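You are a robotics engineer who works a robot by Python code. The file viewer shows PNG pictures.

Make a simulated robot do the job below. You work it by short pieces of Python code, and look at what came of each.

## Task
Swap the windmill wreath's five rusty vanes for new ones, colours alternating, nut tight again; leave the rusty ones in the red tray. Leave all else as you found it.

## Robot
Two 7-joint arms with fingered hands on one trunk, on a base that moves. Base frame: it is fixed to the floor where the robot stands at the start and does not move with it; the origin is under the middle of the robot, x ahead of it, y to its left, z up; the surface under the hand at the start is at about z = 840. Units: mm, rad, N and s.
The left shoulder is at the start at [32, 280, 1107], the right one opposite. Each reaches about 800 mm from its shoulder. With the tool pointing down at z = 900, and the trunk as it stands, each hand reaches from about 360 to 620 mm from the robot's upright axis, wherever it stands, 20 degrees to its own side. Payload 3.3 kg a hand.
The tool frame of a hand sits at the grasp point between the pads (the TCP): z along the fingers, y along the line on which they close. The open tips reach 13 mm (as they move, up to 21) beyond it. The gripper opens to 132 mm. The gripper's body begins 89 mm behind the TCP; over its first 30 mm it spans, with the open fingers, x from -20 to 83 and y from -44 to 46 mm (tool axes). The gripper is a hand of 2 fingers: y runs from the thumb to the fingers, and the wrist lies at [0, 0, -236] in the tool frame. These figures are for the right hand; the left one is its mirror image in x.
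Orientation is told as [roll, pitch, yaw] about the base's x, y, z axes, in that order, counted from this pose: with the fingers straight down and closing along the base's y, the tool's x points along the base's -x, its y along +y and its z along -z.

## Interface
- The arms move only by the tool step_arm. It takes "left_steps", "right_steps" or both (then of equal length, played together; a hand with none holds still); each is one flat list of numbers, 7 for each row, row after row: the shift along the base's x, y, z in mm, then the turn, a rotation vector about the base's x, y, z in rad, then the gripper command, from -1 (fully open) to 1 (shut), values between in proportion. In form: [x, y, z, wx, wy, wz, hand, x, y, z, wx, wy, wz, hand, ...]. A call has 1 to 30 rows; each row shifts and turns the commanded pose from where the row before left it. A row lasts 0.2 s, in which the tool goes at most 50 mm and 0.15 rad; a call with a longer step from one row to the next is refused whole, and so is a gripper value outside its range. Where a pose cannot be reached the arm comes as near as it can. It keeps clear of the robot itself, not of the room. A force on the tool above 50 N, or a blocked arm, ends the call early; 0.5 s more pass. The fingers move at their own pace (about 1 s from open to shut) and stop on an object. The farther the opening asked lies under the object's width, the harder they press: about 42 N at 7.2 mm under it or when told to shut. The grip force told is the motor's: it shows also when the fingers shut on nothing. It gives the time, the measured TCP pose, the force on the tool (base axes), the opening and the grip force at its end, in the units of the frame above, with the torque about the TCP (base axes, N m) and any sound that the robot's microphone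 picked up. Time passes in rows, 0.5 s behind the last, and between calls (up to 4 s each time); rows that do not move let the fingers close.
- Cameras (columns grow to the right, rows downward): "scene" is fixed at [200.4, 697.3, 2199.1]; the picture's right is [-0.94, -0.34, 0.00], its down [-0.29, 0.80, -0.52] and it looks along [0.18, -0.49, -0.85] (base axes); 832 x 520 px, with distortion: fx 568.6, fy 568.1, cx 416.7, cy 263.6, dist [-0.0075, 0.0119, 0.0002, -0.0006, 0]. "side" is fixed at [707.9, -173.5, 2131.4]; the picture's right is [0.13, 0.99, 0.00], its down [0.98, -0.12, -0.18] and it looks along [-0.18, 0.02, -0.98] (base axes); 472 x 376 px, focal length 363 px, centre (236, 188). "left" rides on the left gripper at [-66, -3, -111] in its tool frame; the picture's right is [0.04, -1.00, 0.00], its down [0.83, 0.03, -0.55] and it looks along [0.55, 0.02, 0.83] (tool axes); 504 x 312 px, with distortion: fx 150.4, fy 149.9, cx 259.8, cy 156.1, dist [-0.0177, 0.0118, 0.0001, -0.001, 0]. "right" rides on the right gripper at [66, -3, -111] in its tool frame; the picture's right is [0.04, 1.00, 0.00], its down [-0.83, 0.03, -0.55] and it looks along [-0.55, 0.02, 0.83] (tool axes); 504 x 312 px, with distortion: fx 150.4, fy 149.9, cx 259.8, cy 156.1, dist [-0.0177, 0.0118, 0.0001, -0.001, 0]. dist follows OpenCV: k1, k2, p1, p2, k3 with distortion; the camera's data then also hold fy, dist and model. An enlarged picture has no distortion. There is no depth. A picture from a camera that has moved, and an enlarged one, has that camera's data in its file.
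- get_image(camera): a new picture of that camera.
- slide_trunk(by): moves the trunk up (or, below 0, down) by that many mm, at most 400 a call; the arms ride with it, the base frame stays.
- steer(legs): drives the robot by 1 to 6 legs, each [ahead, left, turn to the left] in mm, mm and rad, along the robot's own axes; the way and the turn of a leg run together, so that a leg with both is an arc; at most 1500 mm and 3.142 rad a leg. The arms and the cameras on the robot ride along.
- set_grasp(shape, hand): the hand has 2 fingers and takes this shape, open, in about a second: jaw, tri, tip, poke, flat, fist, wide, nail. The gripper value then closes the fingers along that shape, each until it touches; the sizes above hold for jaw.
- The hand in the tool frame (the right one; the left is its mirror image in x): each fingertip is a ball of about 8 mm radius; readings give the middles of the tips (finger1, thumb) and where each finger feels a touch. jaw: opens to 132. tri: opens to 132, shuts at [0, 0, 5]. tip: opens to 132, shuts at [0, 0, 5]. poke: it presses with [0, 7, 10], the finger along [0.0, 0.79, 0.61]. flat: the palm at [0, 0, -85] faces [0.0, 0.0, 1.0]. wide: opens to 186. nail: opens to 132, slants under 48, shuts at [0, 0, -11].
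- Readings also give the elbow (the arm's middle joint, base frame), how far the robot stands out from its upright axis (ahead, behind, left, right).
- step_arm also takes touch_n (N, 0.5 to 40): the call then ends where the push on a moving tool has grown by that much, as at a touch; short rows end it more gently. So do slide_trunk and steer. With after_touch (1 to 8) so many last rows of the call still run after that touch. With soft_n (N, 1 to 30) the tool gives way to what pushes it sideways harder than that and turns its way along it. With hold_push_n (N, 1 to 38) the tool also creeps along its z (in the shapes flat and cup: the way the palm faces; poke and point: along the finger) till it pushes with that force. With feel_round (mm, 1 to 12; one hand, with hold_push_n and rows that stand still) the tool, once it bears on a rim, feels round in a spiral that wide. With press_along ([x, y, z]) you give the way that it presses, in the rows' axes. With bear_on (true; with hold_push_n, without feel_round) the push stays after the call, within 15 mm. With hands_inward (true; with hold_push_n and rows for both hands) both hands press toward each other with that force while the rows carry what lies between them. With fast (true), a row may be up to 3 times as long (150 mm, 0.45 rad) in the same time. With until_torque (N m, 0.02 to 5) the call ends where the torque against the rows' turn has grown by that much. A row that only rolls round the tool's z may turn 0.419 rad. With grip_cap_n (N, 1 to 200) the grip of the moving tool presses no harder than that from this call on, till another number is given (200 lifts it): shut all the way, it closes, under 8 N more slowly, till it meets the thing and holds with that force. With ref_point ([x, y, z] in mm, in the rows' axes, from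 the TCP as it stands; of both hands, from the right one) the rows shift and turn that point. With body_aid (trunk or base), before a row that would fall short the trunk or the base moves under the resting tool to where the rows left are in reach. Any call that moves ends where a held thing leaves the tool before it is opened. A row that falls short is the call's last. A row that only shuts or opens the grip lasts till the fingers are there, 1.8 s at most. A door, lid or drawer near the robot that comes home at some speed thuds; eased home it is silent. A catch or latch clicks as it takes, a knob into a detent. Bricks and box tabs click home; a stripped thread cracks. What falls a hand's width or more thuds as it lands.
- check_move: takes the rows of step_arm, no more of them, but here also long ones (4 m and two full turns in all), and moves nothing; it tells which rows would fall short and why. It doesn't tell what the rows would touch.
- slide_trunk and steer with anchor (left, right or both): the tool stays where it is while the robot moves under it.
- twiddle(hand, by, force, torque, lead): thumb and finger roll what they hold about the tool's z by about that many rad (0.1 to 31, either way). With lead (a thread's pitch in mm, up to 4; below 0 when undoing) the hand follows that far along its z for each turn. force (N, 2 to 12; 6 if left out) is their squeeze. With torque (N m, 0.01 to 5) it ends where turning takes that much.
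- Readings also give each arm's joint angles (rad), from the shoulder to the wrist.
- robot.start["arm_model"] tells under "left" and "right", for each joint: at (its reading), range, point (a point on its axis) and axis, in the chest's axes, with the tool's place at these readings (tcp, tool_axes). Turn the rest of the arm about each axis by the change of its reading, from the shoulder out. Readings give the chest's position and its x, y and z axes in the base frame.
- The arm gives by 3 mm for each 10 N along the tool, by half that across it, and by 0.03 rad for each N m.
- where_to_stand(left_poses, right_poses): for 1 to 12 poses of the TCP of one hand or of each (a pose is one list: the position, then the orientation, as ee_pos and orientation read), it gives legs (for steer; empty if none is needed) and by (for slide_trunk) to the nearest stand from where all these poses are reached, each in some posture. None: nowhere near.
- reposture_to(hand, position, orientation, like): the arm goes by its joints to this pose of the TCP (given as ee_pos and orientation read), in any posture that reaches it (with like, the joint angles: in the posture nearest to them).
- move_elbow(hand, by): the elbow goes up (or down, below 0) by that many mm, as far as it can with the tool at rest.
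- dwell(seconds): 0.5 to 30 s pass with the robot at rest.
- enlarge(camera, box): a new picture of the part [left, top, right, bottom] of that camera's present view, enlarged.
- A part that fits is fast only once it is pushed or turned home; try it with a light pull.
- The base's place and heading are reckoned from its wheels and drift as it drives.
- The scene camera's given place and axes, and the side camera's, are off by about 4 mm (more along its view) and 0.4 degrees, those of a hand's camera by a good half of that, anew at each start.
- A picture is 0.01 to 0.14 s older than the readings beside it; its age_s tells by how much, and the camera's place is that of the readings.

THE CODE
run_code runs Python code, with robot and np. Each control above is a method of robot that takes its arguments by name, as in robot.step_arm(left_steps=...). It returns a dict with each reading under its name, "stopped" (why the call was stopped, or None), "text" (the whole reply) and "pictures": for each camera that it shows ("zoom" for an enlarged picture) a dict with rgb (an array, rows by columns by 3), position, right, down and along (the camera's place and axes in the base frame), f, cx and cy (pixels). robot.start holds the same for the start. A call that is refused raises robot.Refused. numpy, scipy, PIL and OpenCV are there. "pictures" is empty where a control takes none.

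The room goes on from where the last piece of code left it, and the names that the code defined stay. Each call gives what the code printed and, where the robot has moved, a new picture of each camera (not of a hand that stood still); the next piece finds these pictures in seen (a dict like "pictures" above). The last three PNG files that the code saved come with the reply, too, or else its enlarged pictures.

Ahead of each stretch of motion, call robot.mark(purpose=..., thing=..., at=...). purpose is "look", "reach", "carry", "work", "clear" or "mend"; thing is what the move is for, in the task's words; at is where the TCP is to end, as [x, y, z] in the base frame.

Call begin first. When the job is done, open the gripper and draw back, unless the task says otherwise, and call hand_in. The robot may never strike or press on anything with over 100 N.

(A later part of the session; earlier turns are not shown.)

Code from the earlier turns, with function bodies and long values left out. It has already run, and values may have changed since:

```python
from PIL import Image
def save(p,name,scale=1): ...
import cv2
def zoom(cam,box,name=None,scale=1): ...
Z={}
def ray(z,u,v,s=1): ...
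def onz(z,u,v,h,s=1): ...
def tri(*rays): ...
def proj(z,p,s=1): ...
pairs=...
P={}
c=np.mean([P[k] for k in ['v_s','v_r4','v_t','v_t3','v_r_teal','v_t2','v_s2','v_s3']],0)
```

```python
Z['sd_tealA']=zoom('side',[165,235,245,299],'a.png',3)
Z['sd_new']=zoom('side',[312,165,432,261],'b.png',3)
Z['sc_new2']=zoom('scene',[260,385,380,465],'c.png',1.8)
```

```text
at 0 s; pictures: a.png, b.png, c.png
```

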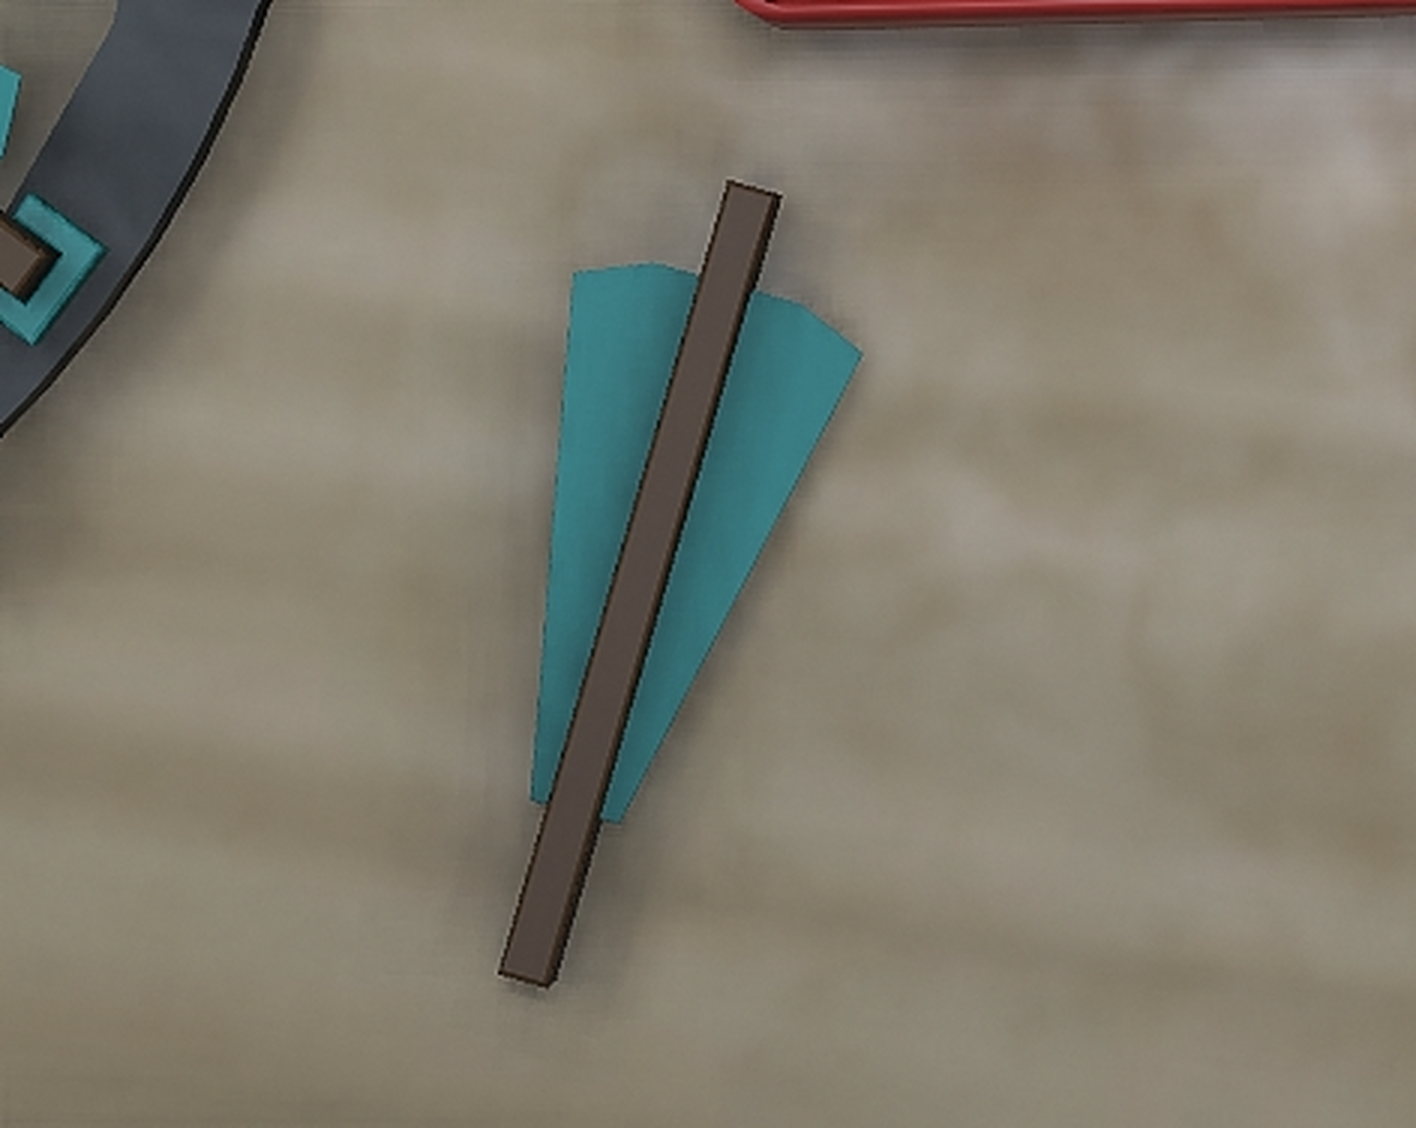

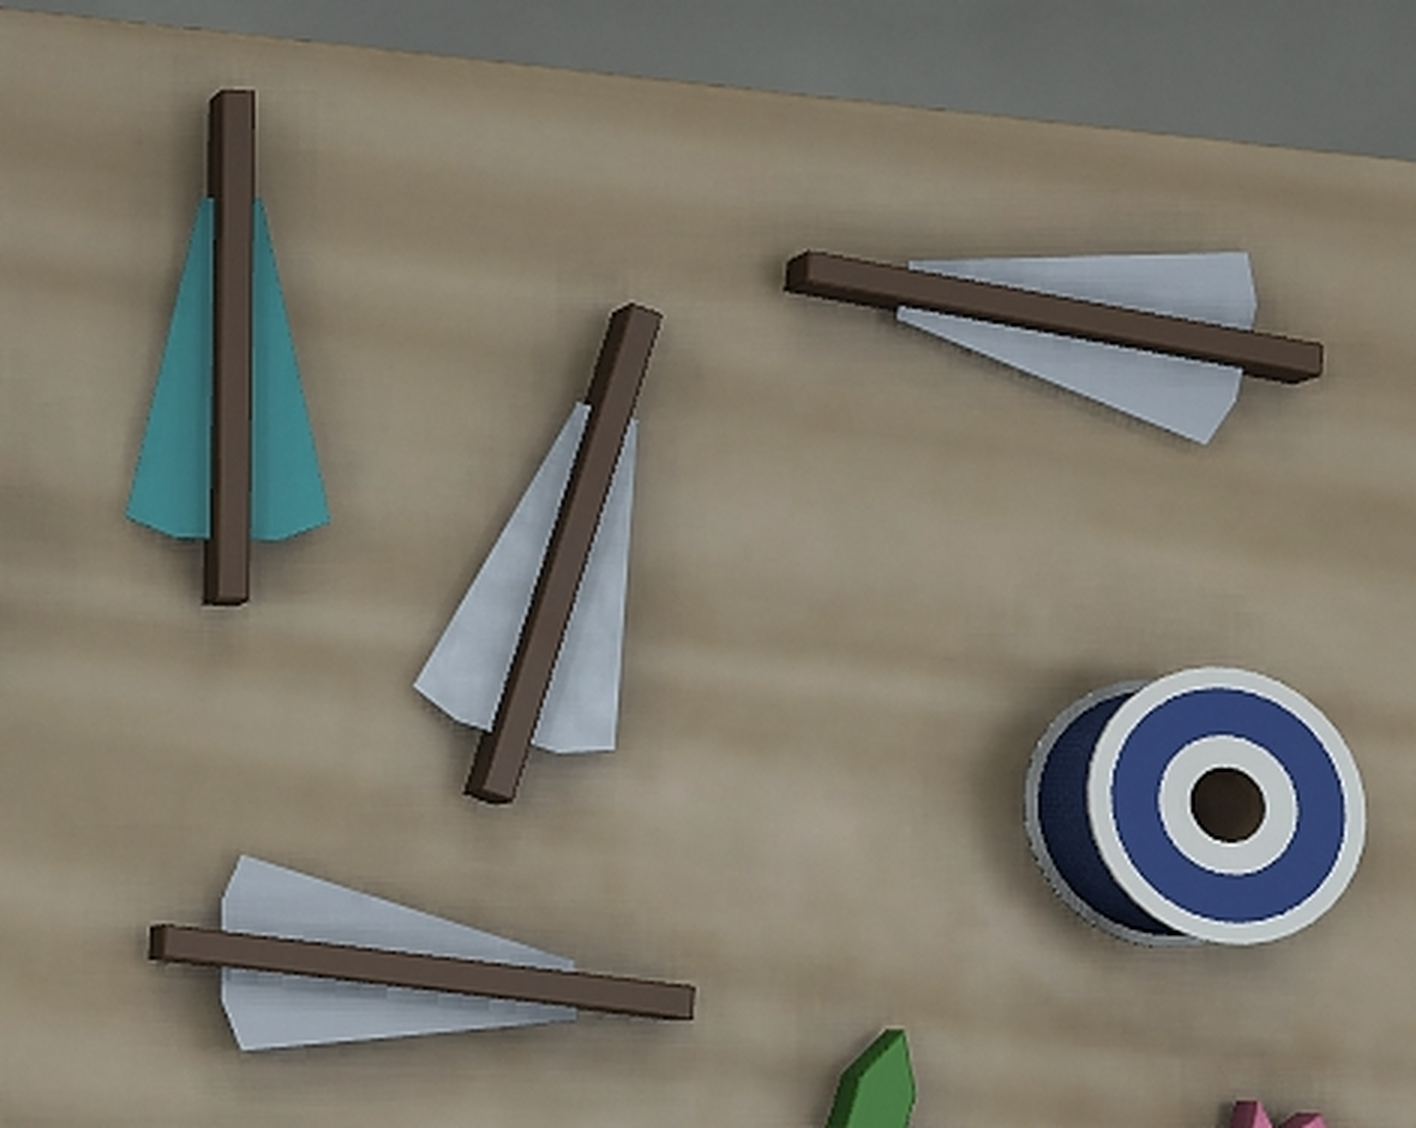

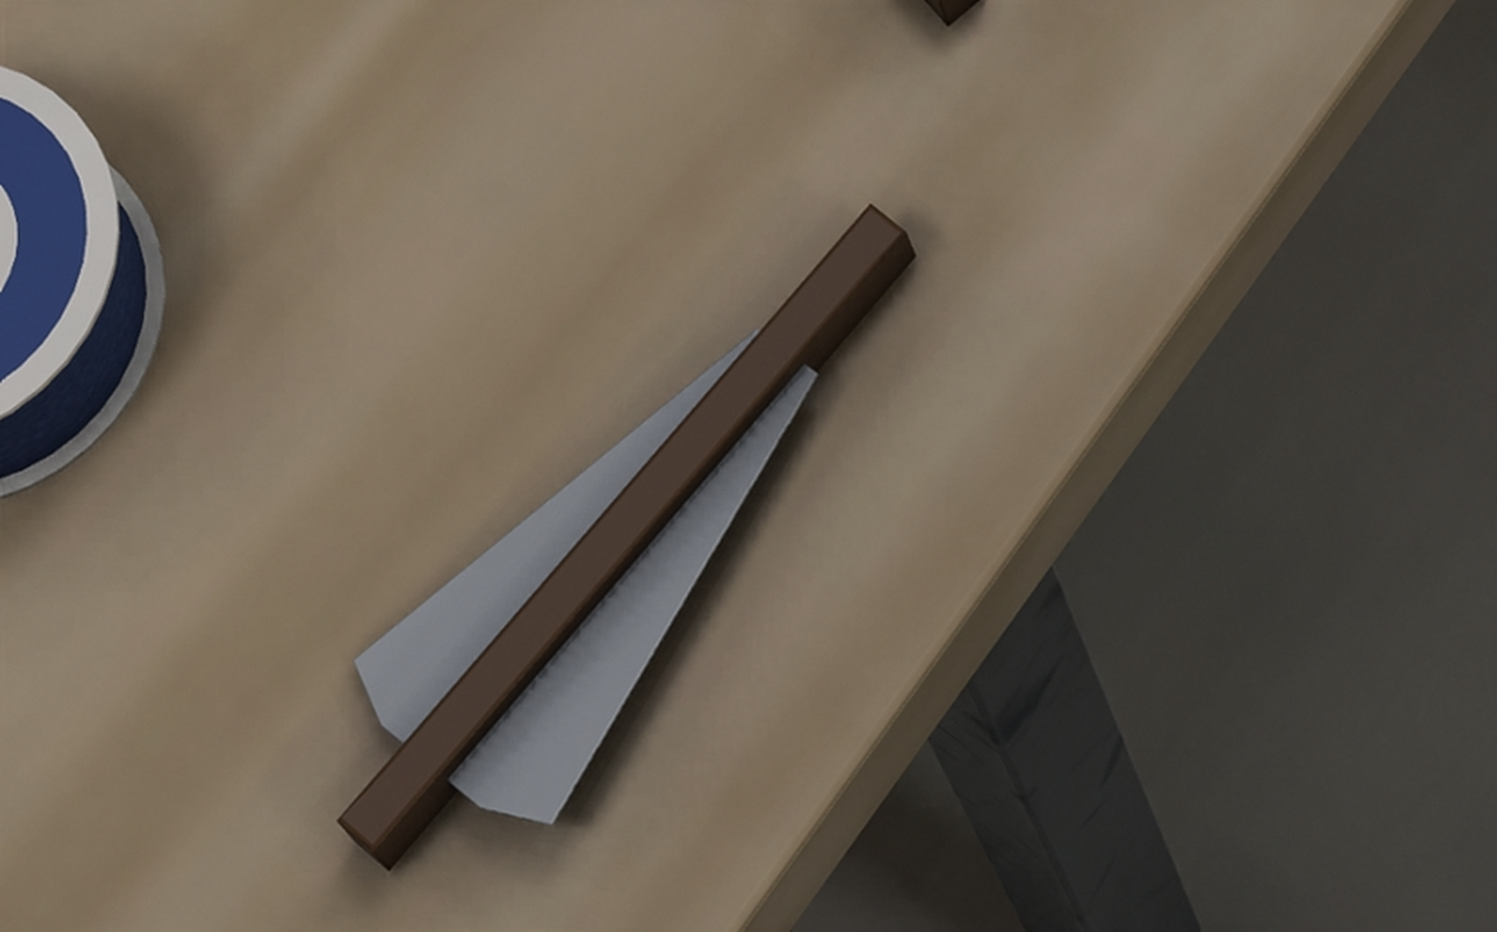

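```python
def T(k1,a,k2,b,s1=3,s2=1.8):
    p,e=tri(ray(Z[k1],*a,s1),ray(Z[k2],*b,s2));return p,round(e[0],1)
V={}
V['TA']=(T('sd_tealA',(524,979),'sc_tealA',(365,186)),T('sd_tealA',(753,189),'sc_tealA',(1039,683)))
V['TB']=(T('sd_new',(237,91),'sc_new',(1268,551)),T('sd_new',(232,598),'sc_new',(791,289)))
V['S1']=(T('sd_new',(646,310),'sc_new',(823,823)),T('sd_new',(497,794),'sc_new',(466,424)))
V['S2']=(T('sd_new',(694,1003),'sc_new',(172,496)),T('sd_new',(166,942),'sc_new',(534,71)))
V['S3']=(T('sd_new',(808,267),'sc_new2',(888,218)),T('sd_new',(1322,358),'sc_new2',(356,833)))
for k,((a,ea),(b,eb)) in V.items():
    d=b-a;print(k,a,b,ea,eb,'len',np.linalg.norm(d).round(1),'ang',np.degrees(np.arctan2(d[1],d[0])).round(1))
a,b=V['TA'][0][0],V['TA'][1][0];u=(b-a)/np.linalg.norm(b-a);w=np.cross([0,0,1],u)
for n,(p,q) in dict(c1=((862,353),(808,765)),c2=((573,272),(1054,501)),i1=((621,823),(469,351)),i2=((532,799),(541,276)),t1=((779,196),(1018,698)),t2=((728,182),(1060,668))).items():
    x,e=T('sd_tealA',p,'sc_tealA',q);print(n,(x-a)@u,(x-a)@w,x[2],e)
# heights: vertical edges
def hvert(z,top,bot,h,s=1.8):
    p=onz(z,*top,h,s);p2,e=tri((p,np.array([0,0,1.])),ray(z,*bot,s));return p[2]-p2[2]
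print(hvert(Z['sc_tealA'],(1018,698),(1025,767),856),hvert(Z['sc_tealA'],(344,202),(354,266),856))
print('blade root',hvert(Z['sc_tealA'],(930,634),(934,675),856))
print('pocket',hvert(Z['sc_rim'],(857,654),(856,681),859),'stick above pocket',hvert(Z['sc_rim'],(899,581),(897,624),870),'rim',hvert(Z['sc_rim'],(1000,711),(997,770),853))
for u_,v_ in [(859,563),(1002,569),(1000,657),(857,654),(893,625),(968,627)]: print(onz(Z['sc_rim'],u_,v_,859,1.8))
st=robot.start['pictures']
for u_,v_ in [(205,170),(265,168),(267,234),(206,237)]: print('tray',onz(st['side'],u_,v_,890))
for u_,v_ in [(0,133),(472,183),(0,288),(472,341)]: print('table',onz(st['side'],u_,v_,840))
```

```text
TA [ 808.09 -328.46  850.2 ] [ 663.51 -267.57  852.36] 0.3 0.0 len 156.9 ang 157.2
TB [461.46 206.06 853.06] [615.24 177.91 851.76] 0.8 0.4 len 156.3 ang -10.4
S1 [544.17 317.27 853.  ] [682.78 245.78 852.11] 1.1 0.7 len 156.0 ang -27.3
S2 [750.04 292.16 850.94] [712.96 140.47 851.65] 1.3 1.0 len 156.2 ang -103.7
S3 [537.17 368.98 852.27] [584.73 517.67 853.1 ] 1.2 1.1 len 156.1 ang 72.3
c1 131.53301702814275 -28.780757735583723 836.3605783756548 0.1
c2 131.66257228947572 29.447700922390684 850.9164769536605 0.3
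i1 32.39202292462948 -8.851957948321665 841.942533938286 0.0
i2 32.33638601641153 8.666596481434315 845.7089799480475 0.3
t1 157.1039212414674 -5.229534758500486 853.4729069244265 0.3
t2 156.77485061322787 5.08297862793579 851.4627663272252 0.1
17.913236874417294 16.05138302330124
blade root 10.546809596278536
pocket 6.8831383620880615 stick above pocket 10.845144770641127 rim 15.212639301214267
[ 491.58 -370.61  859.  ]
[ 469.33 -377.3   859.  ]
[ 464.03 -359.84  859.  ]
[ 485.96 -352.59  859.  ]
[ 482.36 -360.25  859.  ]
[ 470.81 -363.98  859.  ]
tray [ 403.11 -244.13  890.  ]
tray [422.65 -34.47 890.  ]
tray [651.4  -60.22 890.  ]
tray [ 635.19 -266.74  890.  ]
table [ 153.9  -987.15  840.  ]
table [561.53 707.11 840.  ]
table [ 715.39 -992.67  840.  ]
table [1089.24  575.47  840.  ]
at 0 s; pictures: none, as the robot has not moved
```

```python
Z['sc_rob']=zoom('scene',[330,130,730,520],'a.png',1.8)
Z['sd_rob']=zoom('side',[130,0,370,190],'b.png',3)
Z['sc_fing']=zoom('scene',[480,90,580,170],'c.png',1.8)
```

```text
at 0 s; pictures: a.png, b.png, c.png
```

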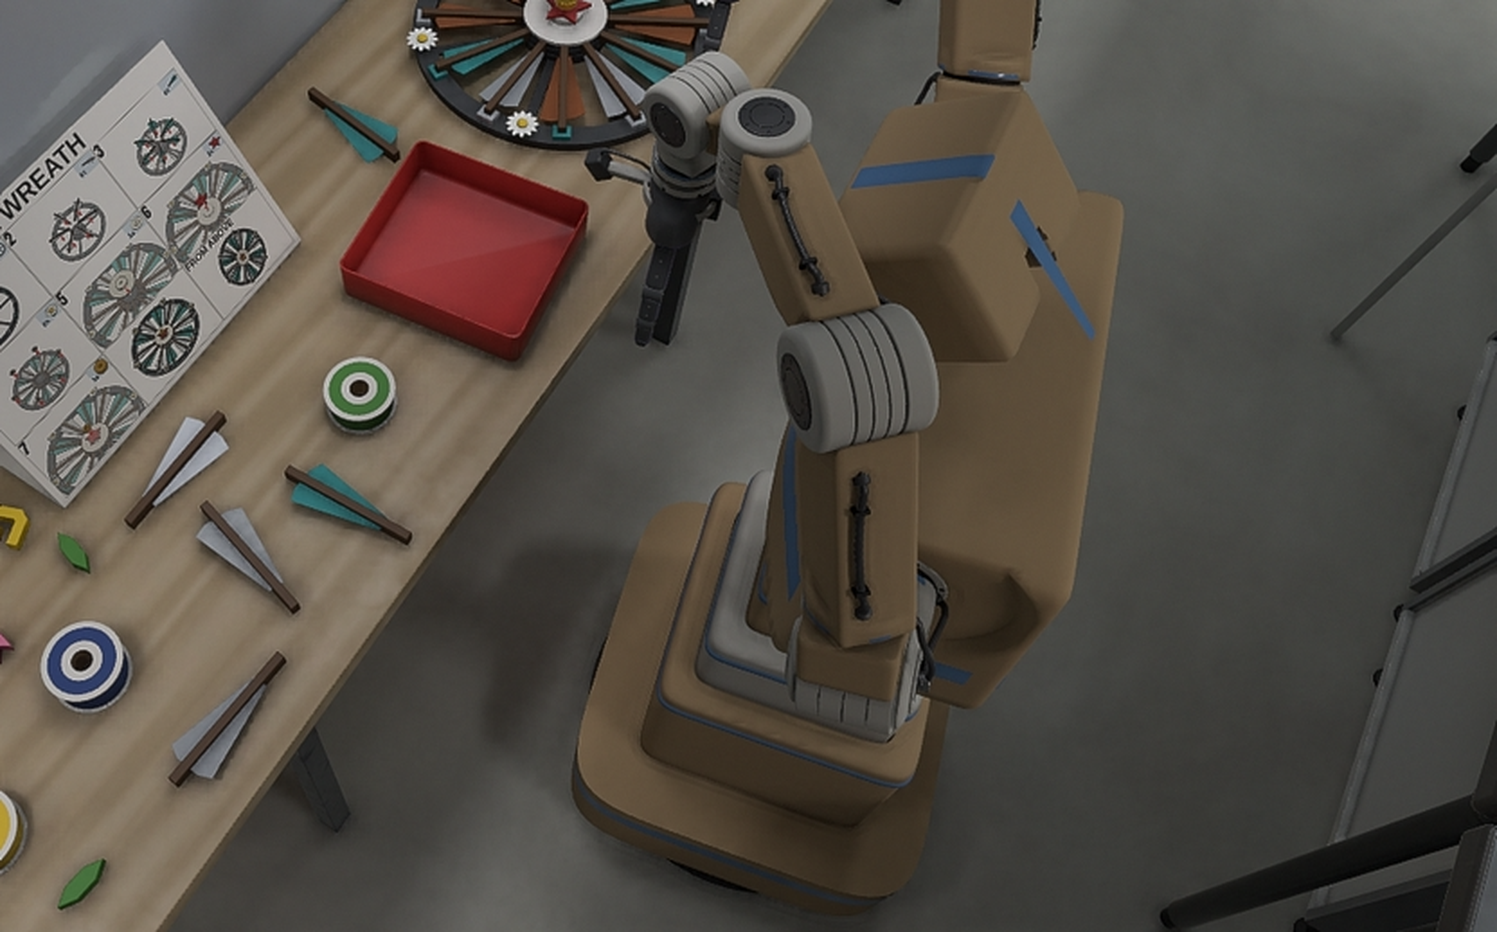

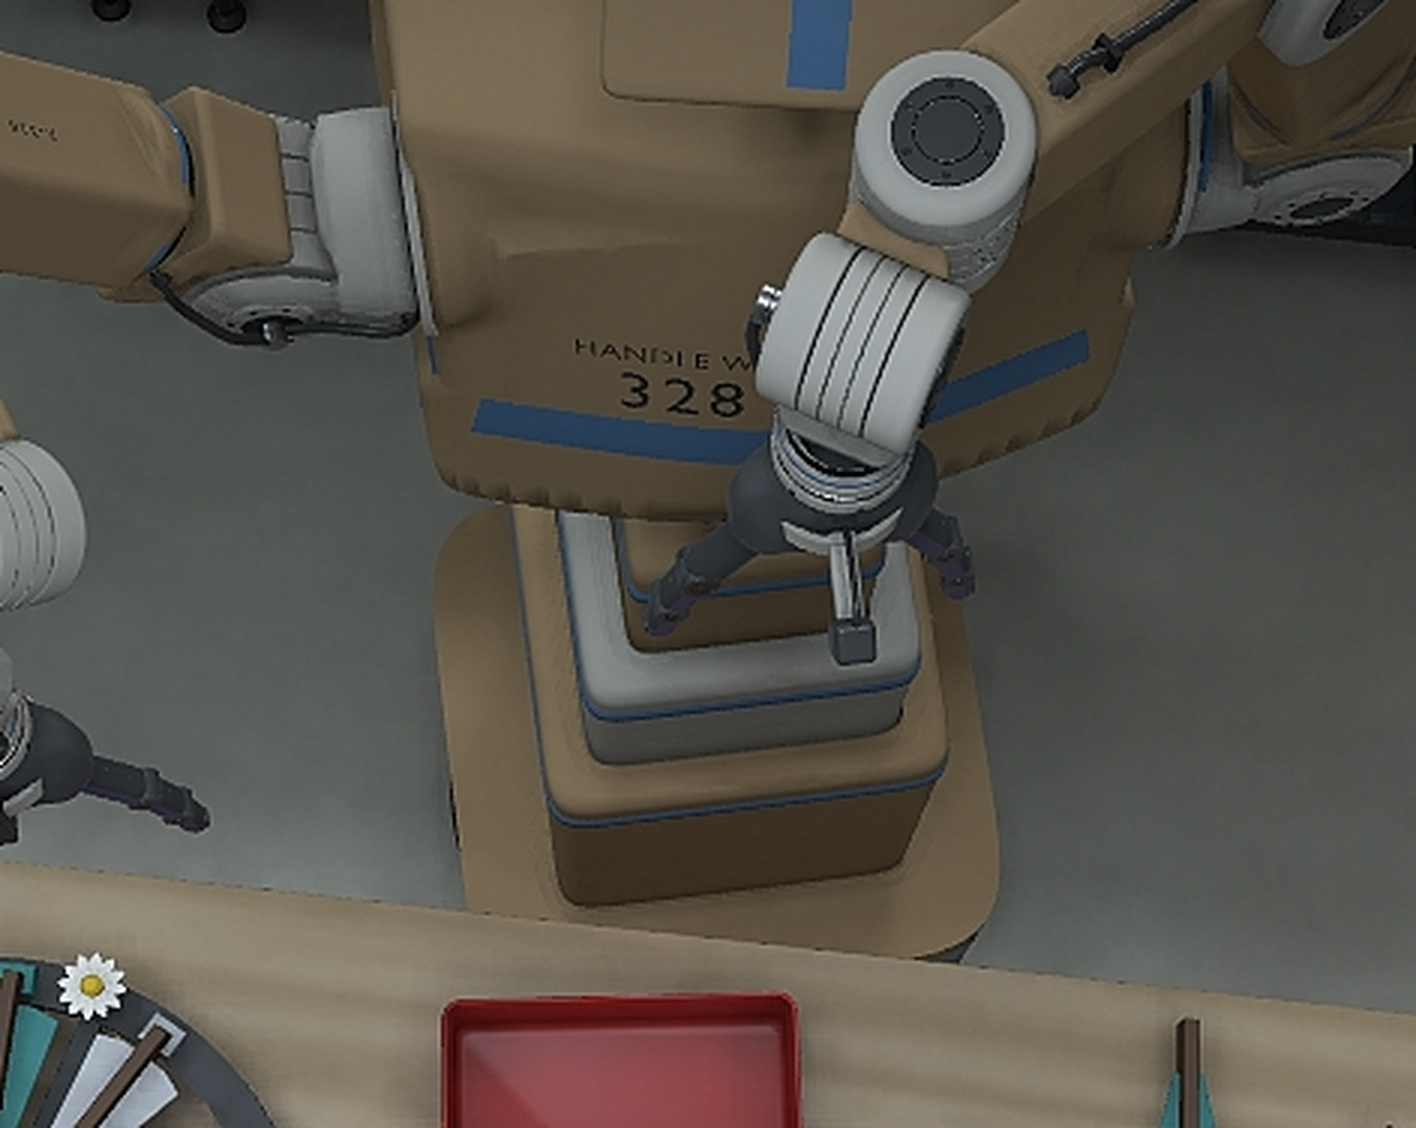

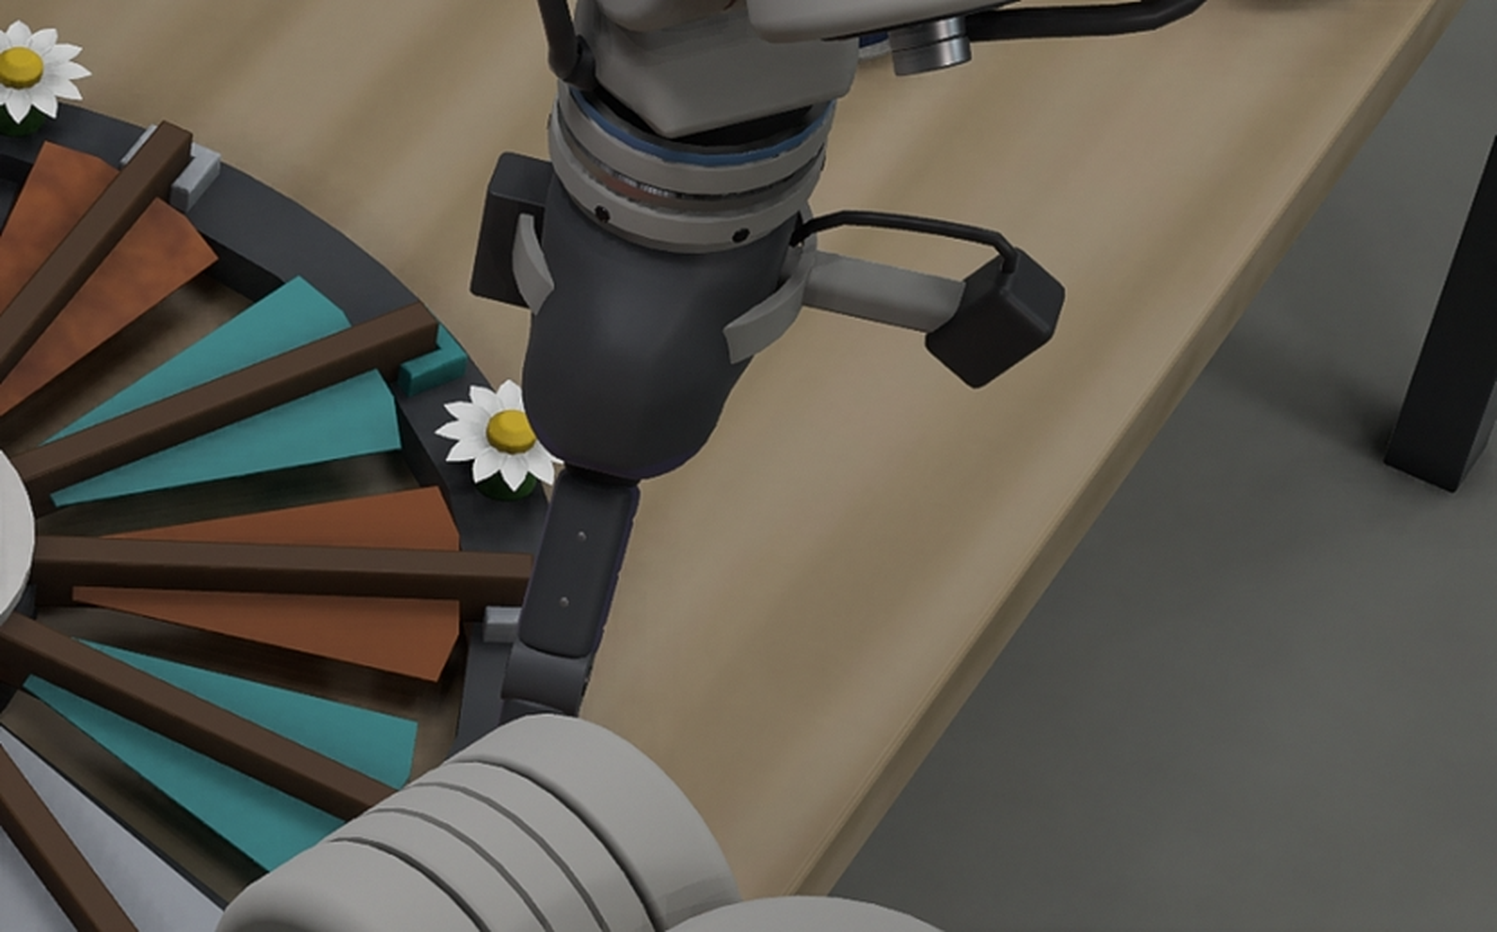

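```python
print('step1',T('sd_rob',(945,768),'sc_rob',(662,703)))
print('step2',T('sd_rob',(916,678),'sc_rob',(708,657)))
print('step1 bottom',T('sd_rob',(900,868),'sc_rob',(645,757)))
print('tape end',T('sd_rob',(1088,345),'sc_rob',(793,592)))
for h in (800,850,900,950,1000): print(h,onz(Z['sd_rob'],770,520,h,3),onz(Z['sd_rob'],445,485,h,3),onz(Z['sd_rob'],1100,405,h,3))
print('base corner',onz(Z['sd_rob'],975,925,200,3),onz(Z['sc_rob'],590,770,200,1.8))
print('leg',onz(Z['sc_rob'],337,830,0,1.8),onz(Z['sc_rob'],655,345,0,1.8),onz(Z['sc_fing'],1455,490,0,1.8))
for u_,v_ in [(300,240),(65,505)]: print('sheet foot',onz(Z['sc_rob'],u_,v_,838,1.8))
Z['sd_sheet']=zoom('side',[245,245,415,345])
print('sheet top',T('sd_sheet',(57,620),'sc_rob',(163,42),2.5,1.8))
zz=zoom('left',[170,40,340,240],'a.png',3)
zz=zoom('right',[310,130,400,210],'b.png',3)
zz=zoom('scene',[420,0,660,150],'c.png',1.8)
```

```text
step1 (array([149.45, 161.88, 449.46]), 1.1)
step2 (array([115.71, 126.44, 572.11]), 1.1)
step1 bottom (array([144.99, 160.1 , 161.82]), 3.8)
tape end (array([ 77.45, 180.35, 975.05]), 0.7)
800 [ 81.03   3.48 800.  ] [  28.76 -208.12  800.  ] [ 27.16 234.98 800.  ]
850 [104.58  -3.16 850.  ] [  54.27 -206.82  850.  ] [ 52.72 219.64 850.  ]
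900 [128.12  -9.81 900.  ] [  79.77 -205.52  900.  ] [ 78.29 204.3  900.  ]
950 [151.66 -16.46 950.  ] [ 105.28 -204.22  950.  ] [103.85 188.96 950.  ]
1000 [ 175.2  -23.1 1000. ] [ 130.78 -202.92 1000.  ] [ 129.42  173.62 1000.  ]
base corner [222.6  216.38 200.  ] [211.91 212.46 200.  ]
leg [553.3  382.61   0.  ] [ 331.91 -618.41    0.  ] [   66.39 -1637.37     0.  ]
sheet foot [ 729.36 -112.83  838.  ]
sheet foot [827.67 293.29 838.  ]
sheet top (array([ 876.3 , -148.39, 1095.28]), 0.9)
at 0 s; pictures: a.png, b.png, c.png
```

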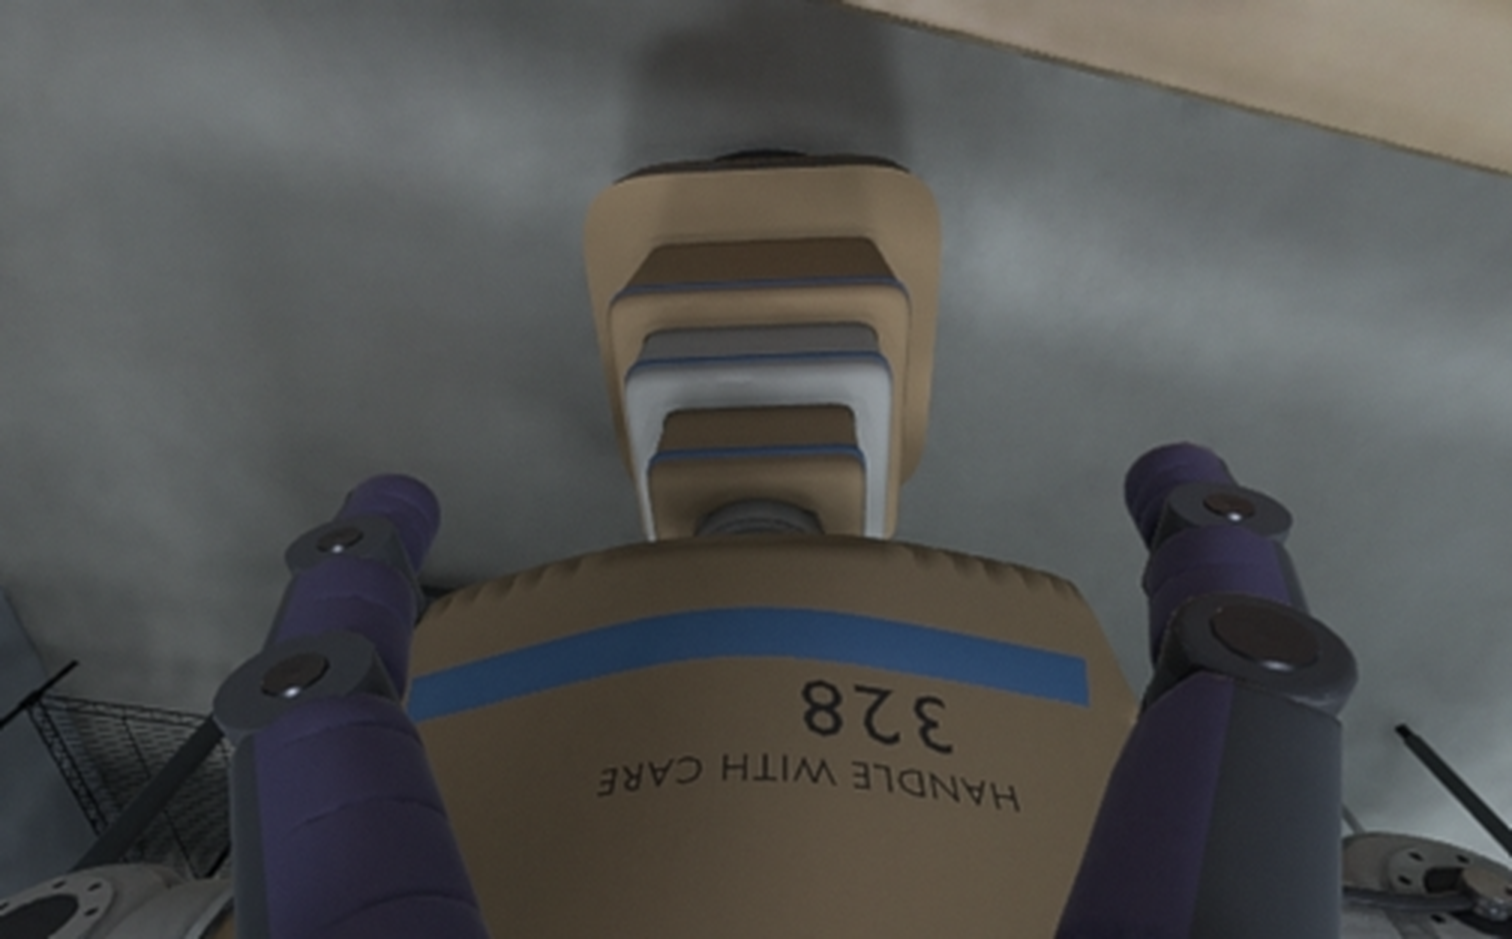

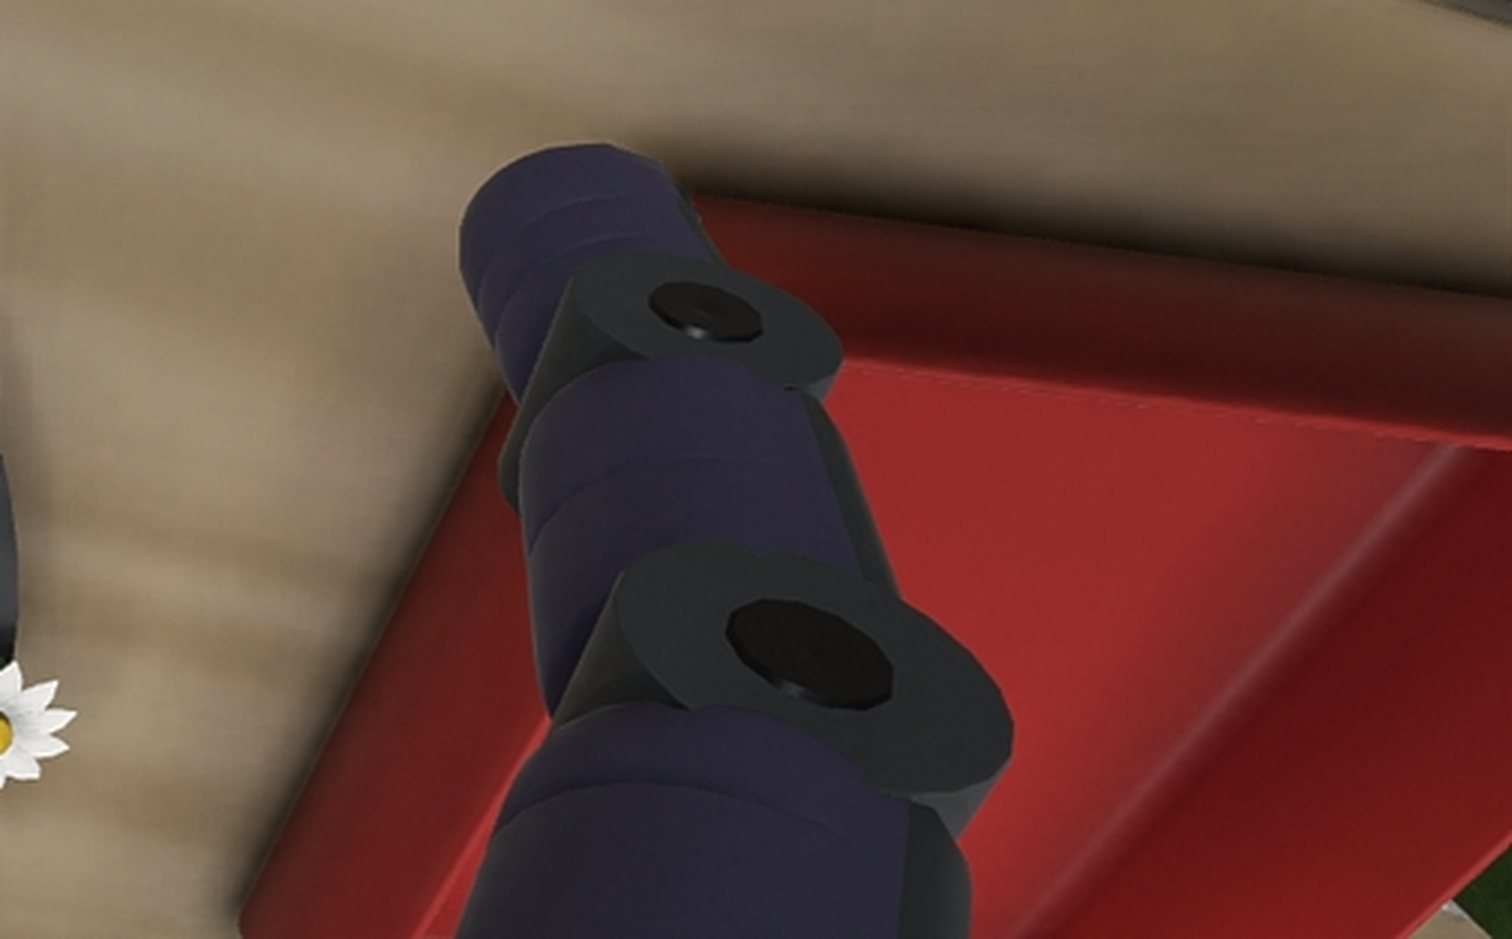

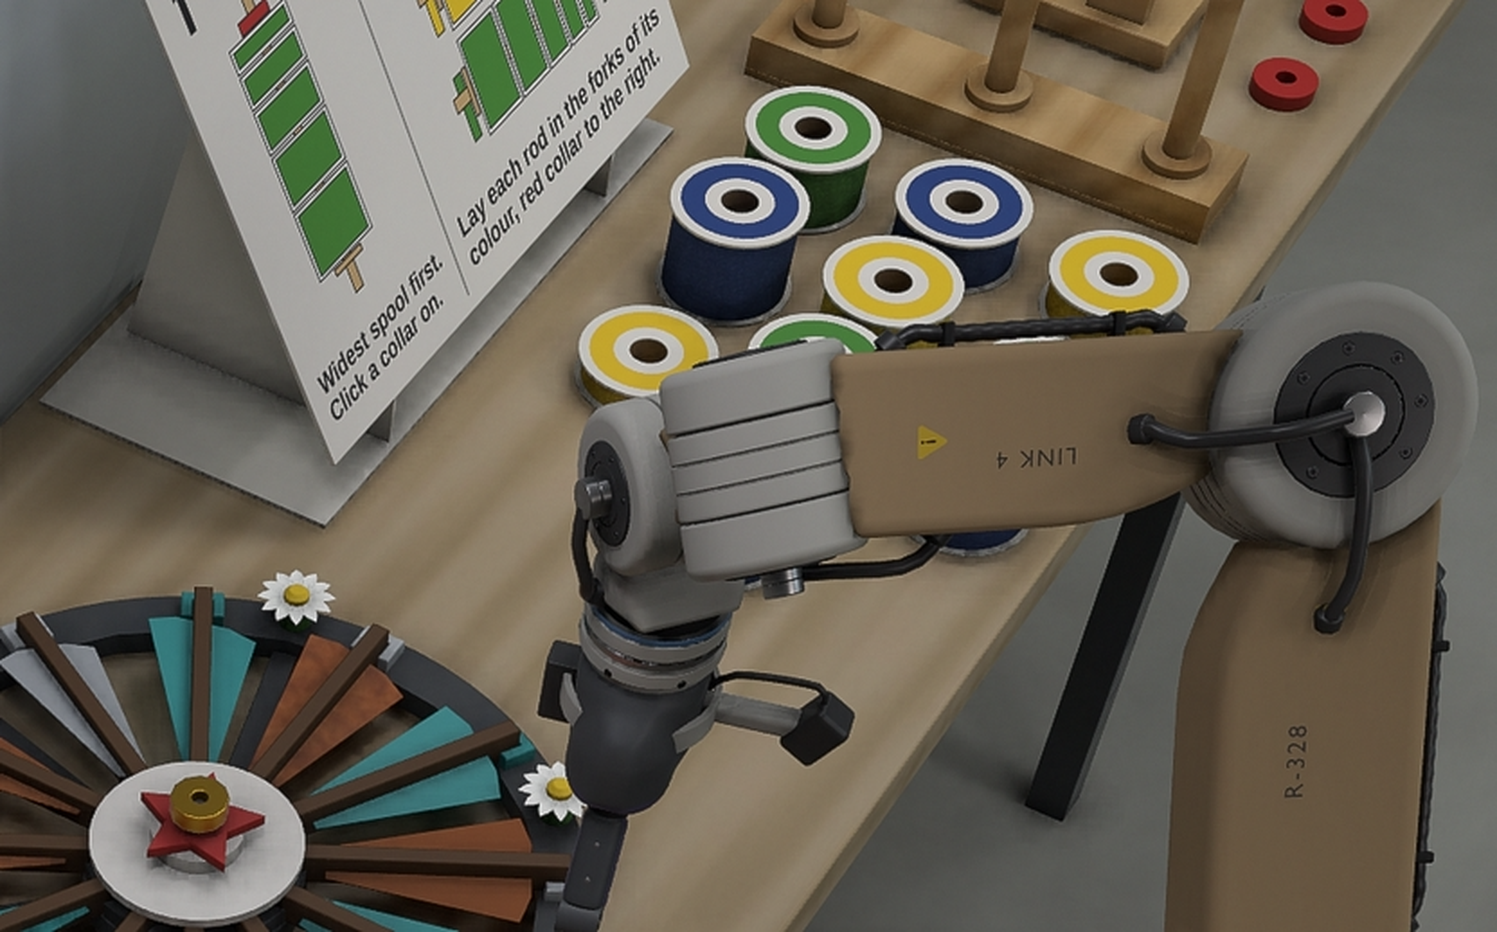

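```python
from scipy.spatial.transform import Rotation as Rot
from scipy.optimize import least_squares
AM=robot.start['arm_model']
R0=np.diag([-1.,1,-1])
def Rtool(rpy): return Rot.from_euler('xyz',rpy).as_matrix()@R0
def Rz(a): return Rot.from_euler('z',a).as_matrix()
def fk(q,side='left',full=False):
    m=AM[side];R=np.eye(3);t=np.zeros(3);pts=[]
    for i in range(7):
        p=np.array(m['point'][i]);a=np.array(m['axis'][i]);a=a/np.linalg.norm(a)
        pts.append(R@p+t)
        Ri=Rot.from_rotvec(a*(q[i]-m['at'][i])).as_matrix()
        t=t+R@(p-Ri@p);R=R@Ri
    out=(R@np.array(m['tcp'])+t,R@np.array(m['tool_axes']).T)
    return out+(pts,) if full else out
CH_P=np.array(robot.start['chest position'])-np.array([0.3,4.4,0]);CH_R=np.array(robot.start['chest axes']).T
def ik(p,R,q0,stand,side='left',dz=0,w=3.):
    Rb=Rz(stand[2]);pc=CH_R.T@(Rb.T@(np.array(p)-np.array([stand[0],stand[1],dz]))-CH_P);Rc=CH_R.T@Rb.T@R
    lo,hi=np.array(AM[side]['range']).T;mid=(lo+hi)/2
    def f(q):
        a,B=fk(q,side);return np.r_[a-pc,300*Rot.from_matrix(B@Rc.T).as_rotvec(),w*((q-mid)/(hi-lo)*2)**3]
    s=least_squares(f,np.clip(q0,lo+1e-3,hi-1e-3),bounds=(lo,hi))
    return s.x,np.linalg.norm(s.fun[:6]),np.minimum(s.x-lo,hi-s.x).min()
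print(CH_R@fk(robot.start['left_joint angles'])[0]+CH_P)
ANG=np.radians(-13.4);N=np.array([np.cos(ANG),np.sin(ANG),0]);TT=np.array([-np.sin(ANG),np.cos(ANG),0]);N0=380
def nt(n,t,z=0): return N*(n+N0)+TT*t+np.array([0,0,z])
def to_nt(p): return np.array([p@N-N0,p@TT])
# top view
ts,ns=np.meshgrid(np.arange(700,-950,-1.),np.arange(600,-100,-1.))
PP=N*(ns[...,None]+N0)+TT*ts[...,None]+np.array([0,0,845.])
uv=proj(st['side'],PP).astype(np.float32)-.5
im=cv2.remap(np.asarray(st['side']['rgb']),uv[...,0],uv[...,1],cv2.INTER_CUBIC)
for t in range(-900,701,100): cv2.line(im,(700-t,0),(700-t,699),(255,255,0),1);cv2.putText(im,str(t),(700-t+2,690),0,.5,(255,255,255))
for n in range(0,600,100): cv2.line(im,(0,600-n),(1649,600-n),(255,255,0),1);cv2.putText(im,str(n),(2,598-n),0,.5,(255,255,255))
Image.fromarray(im).save('a.png')
C=np.array([532.,-545.4,0])
print(to_nt(C))
print(robot.where_to_stand(left_poses=[[532,-545,905,0,0,0],[649,-573,875,0,0,-.23],[504,-662,875,0,0,-1.8],[417,-580,875,0,0,.29],[735,-298,860,0,0,-.4],[528,-151,900,0,0,0]]))
```

```text
[ 279.69  -29.18 1132.48]
[ 263.91 -407.26]
{'stopped': None, 'text': 'legs: [[75.0, -375.0, 0.0], [0.0, 0.0, -1.047]]\nby: 100.0', 'legs': [[75.0, -375.0, 0.0], [0.0, 0.0, -1.047]], 'by': 100.0, 'pictures': {}}
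at 0 s; pictures: scene, side, a.png
```

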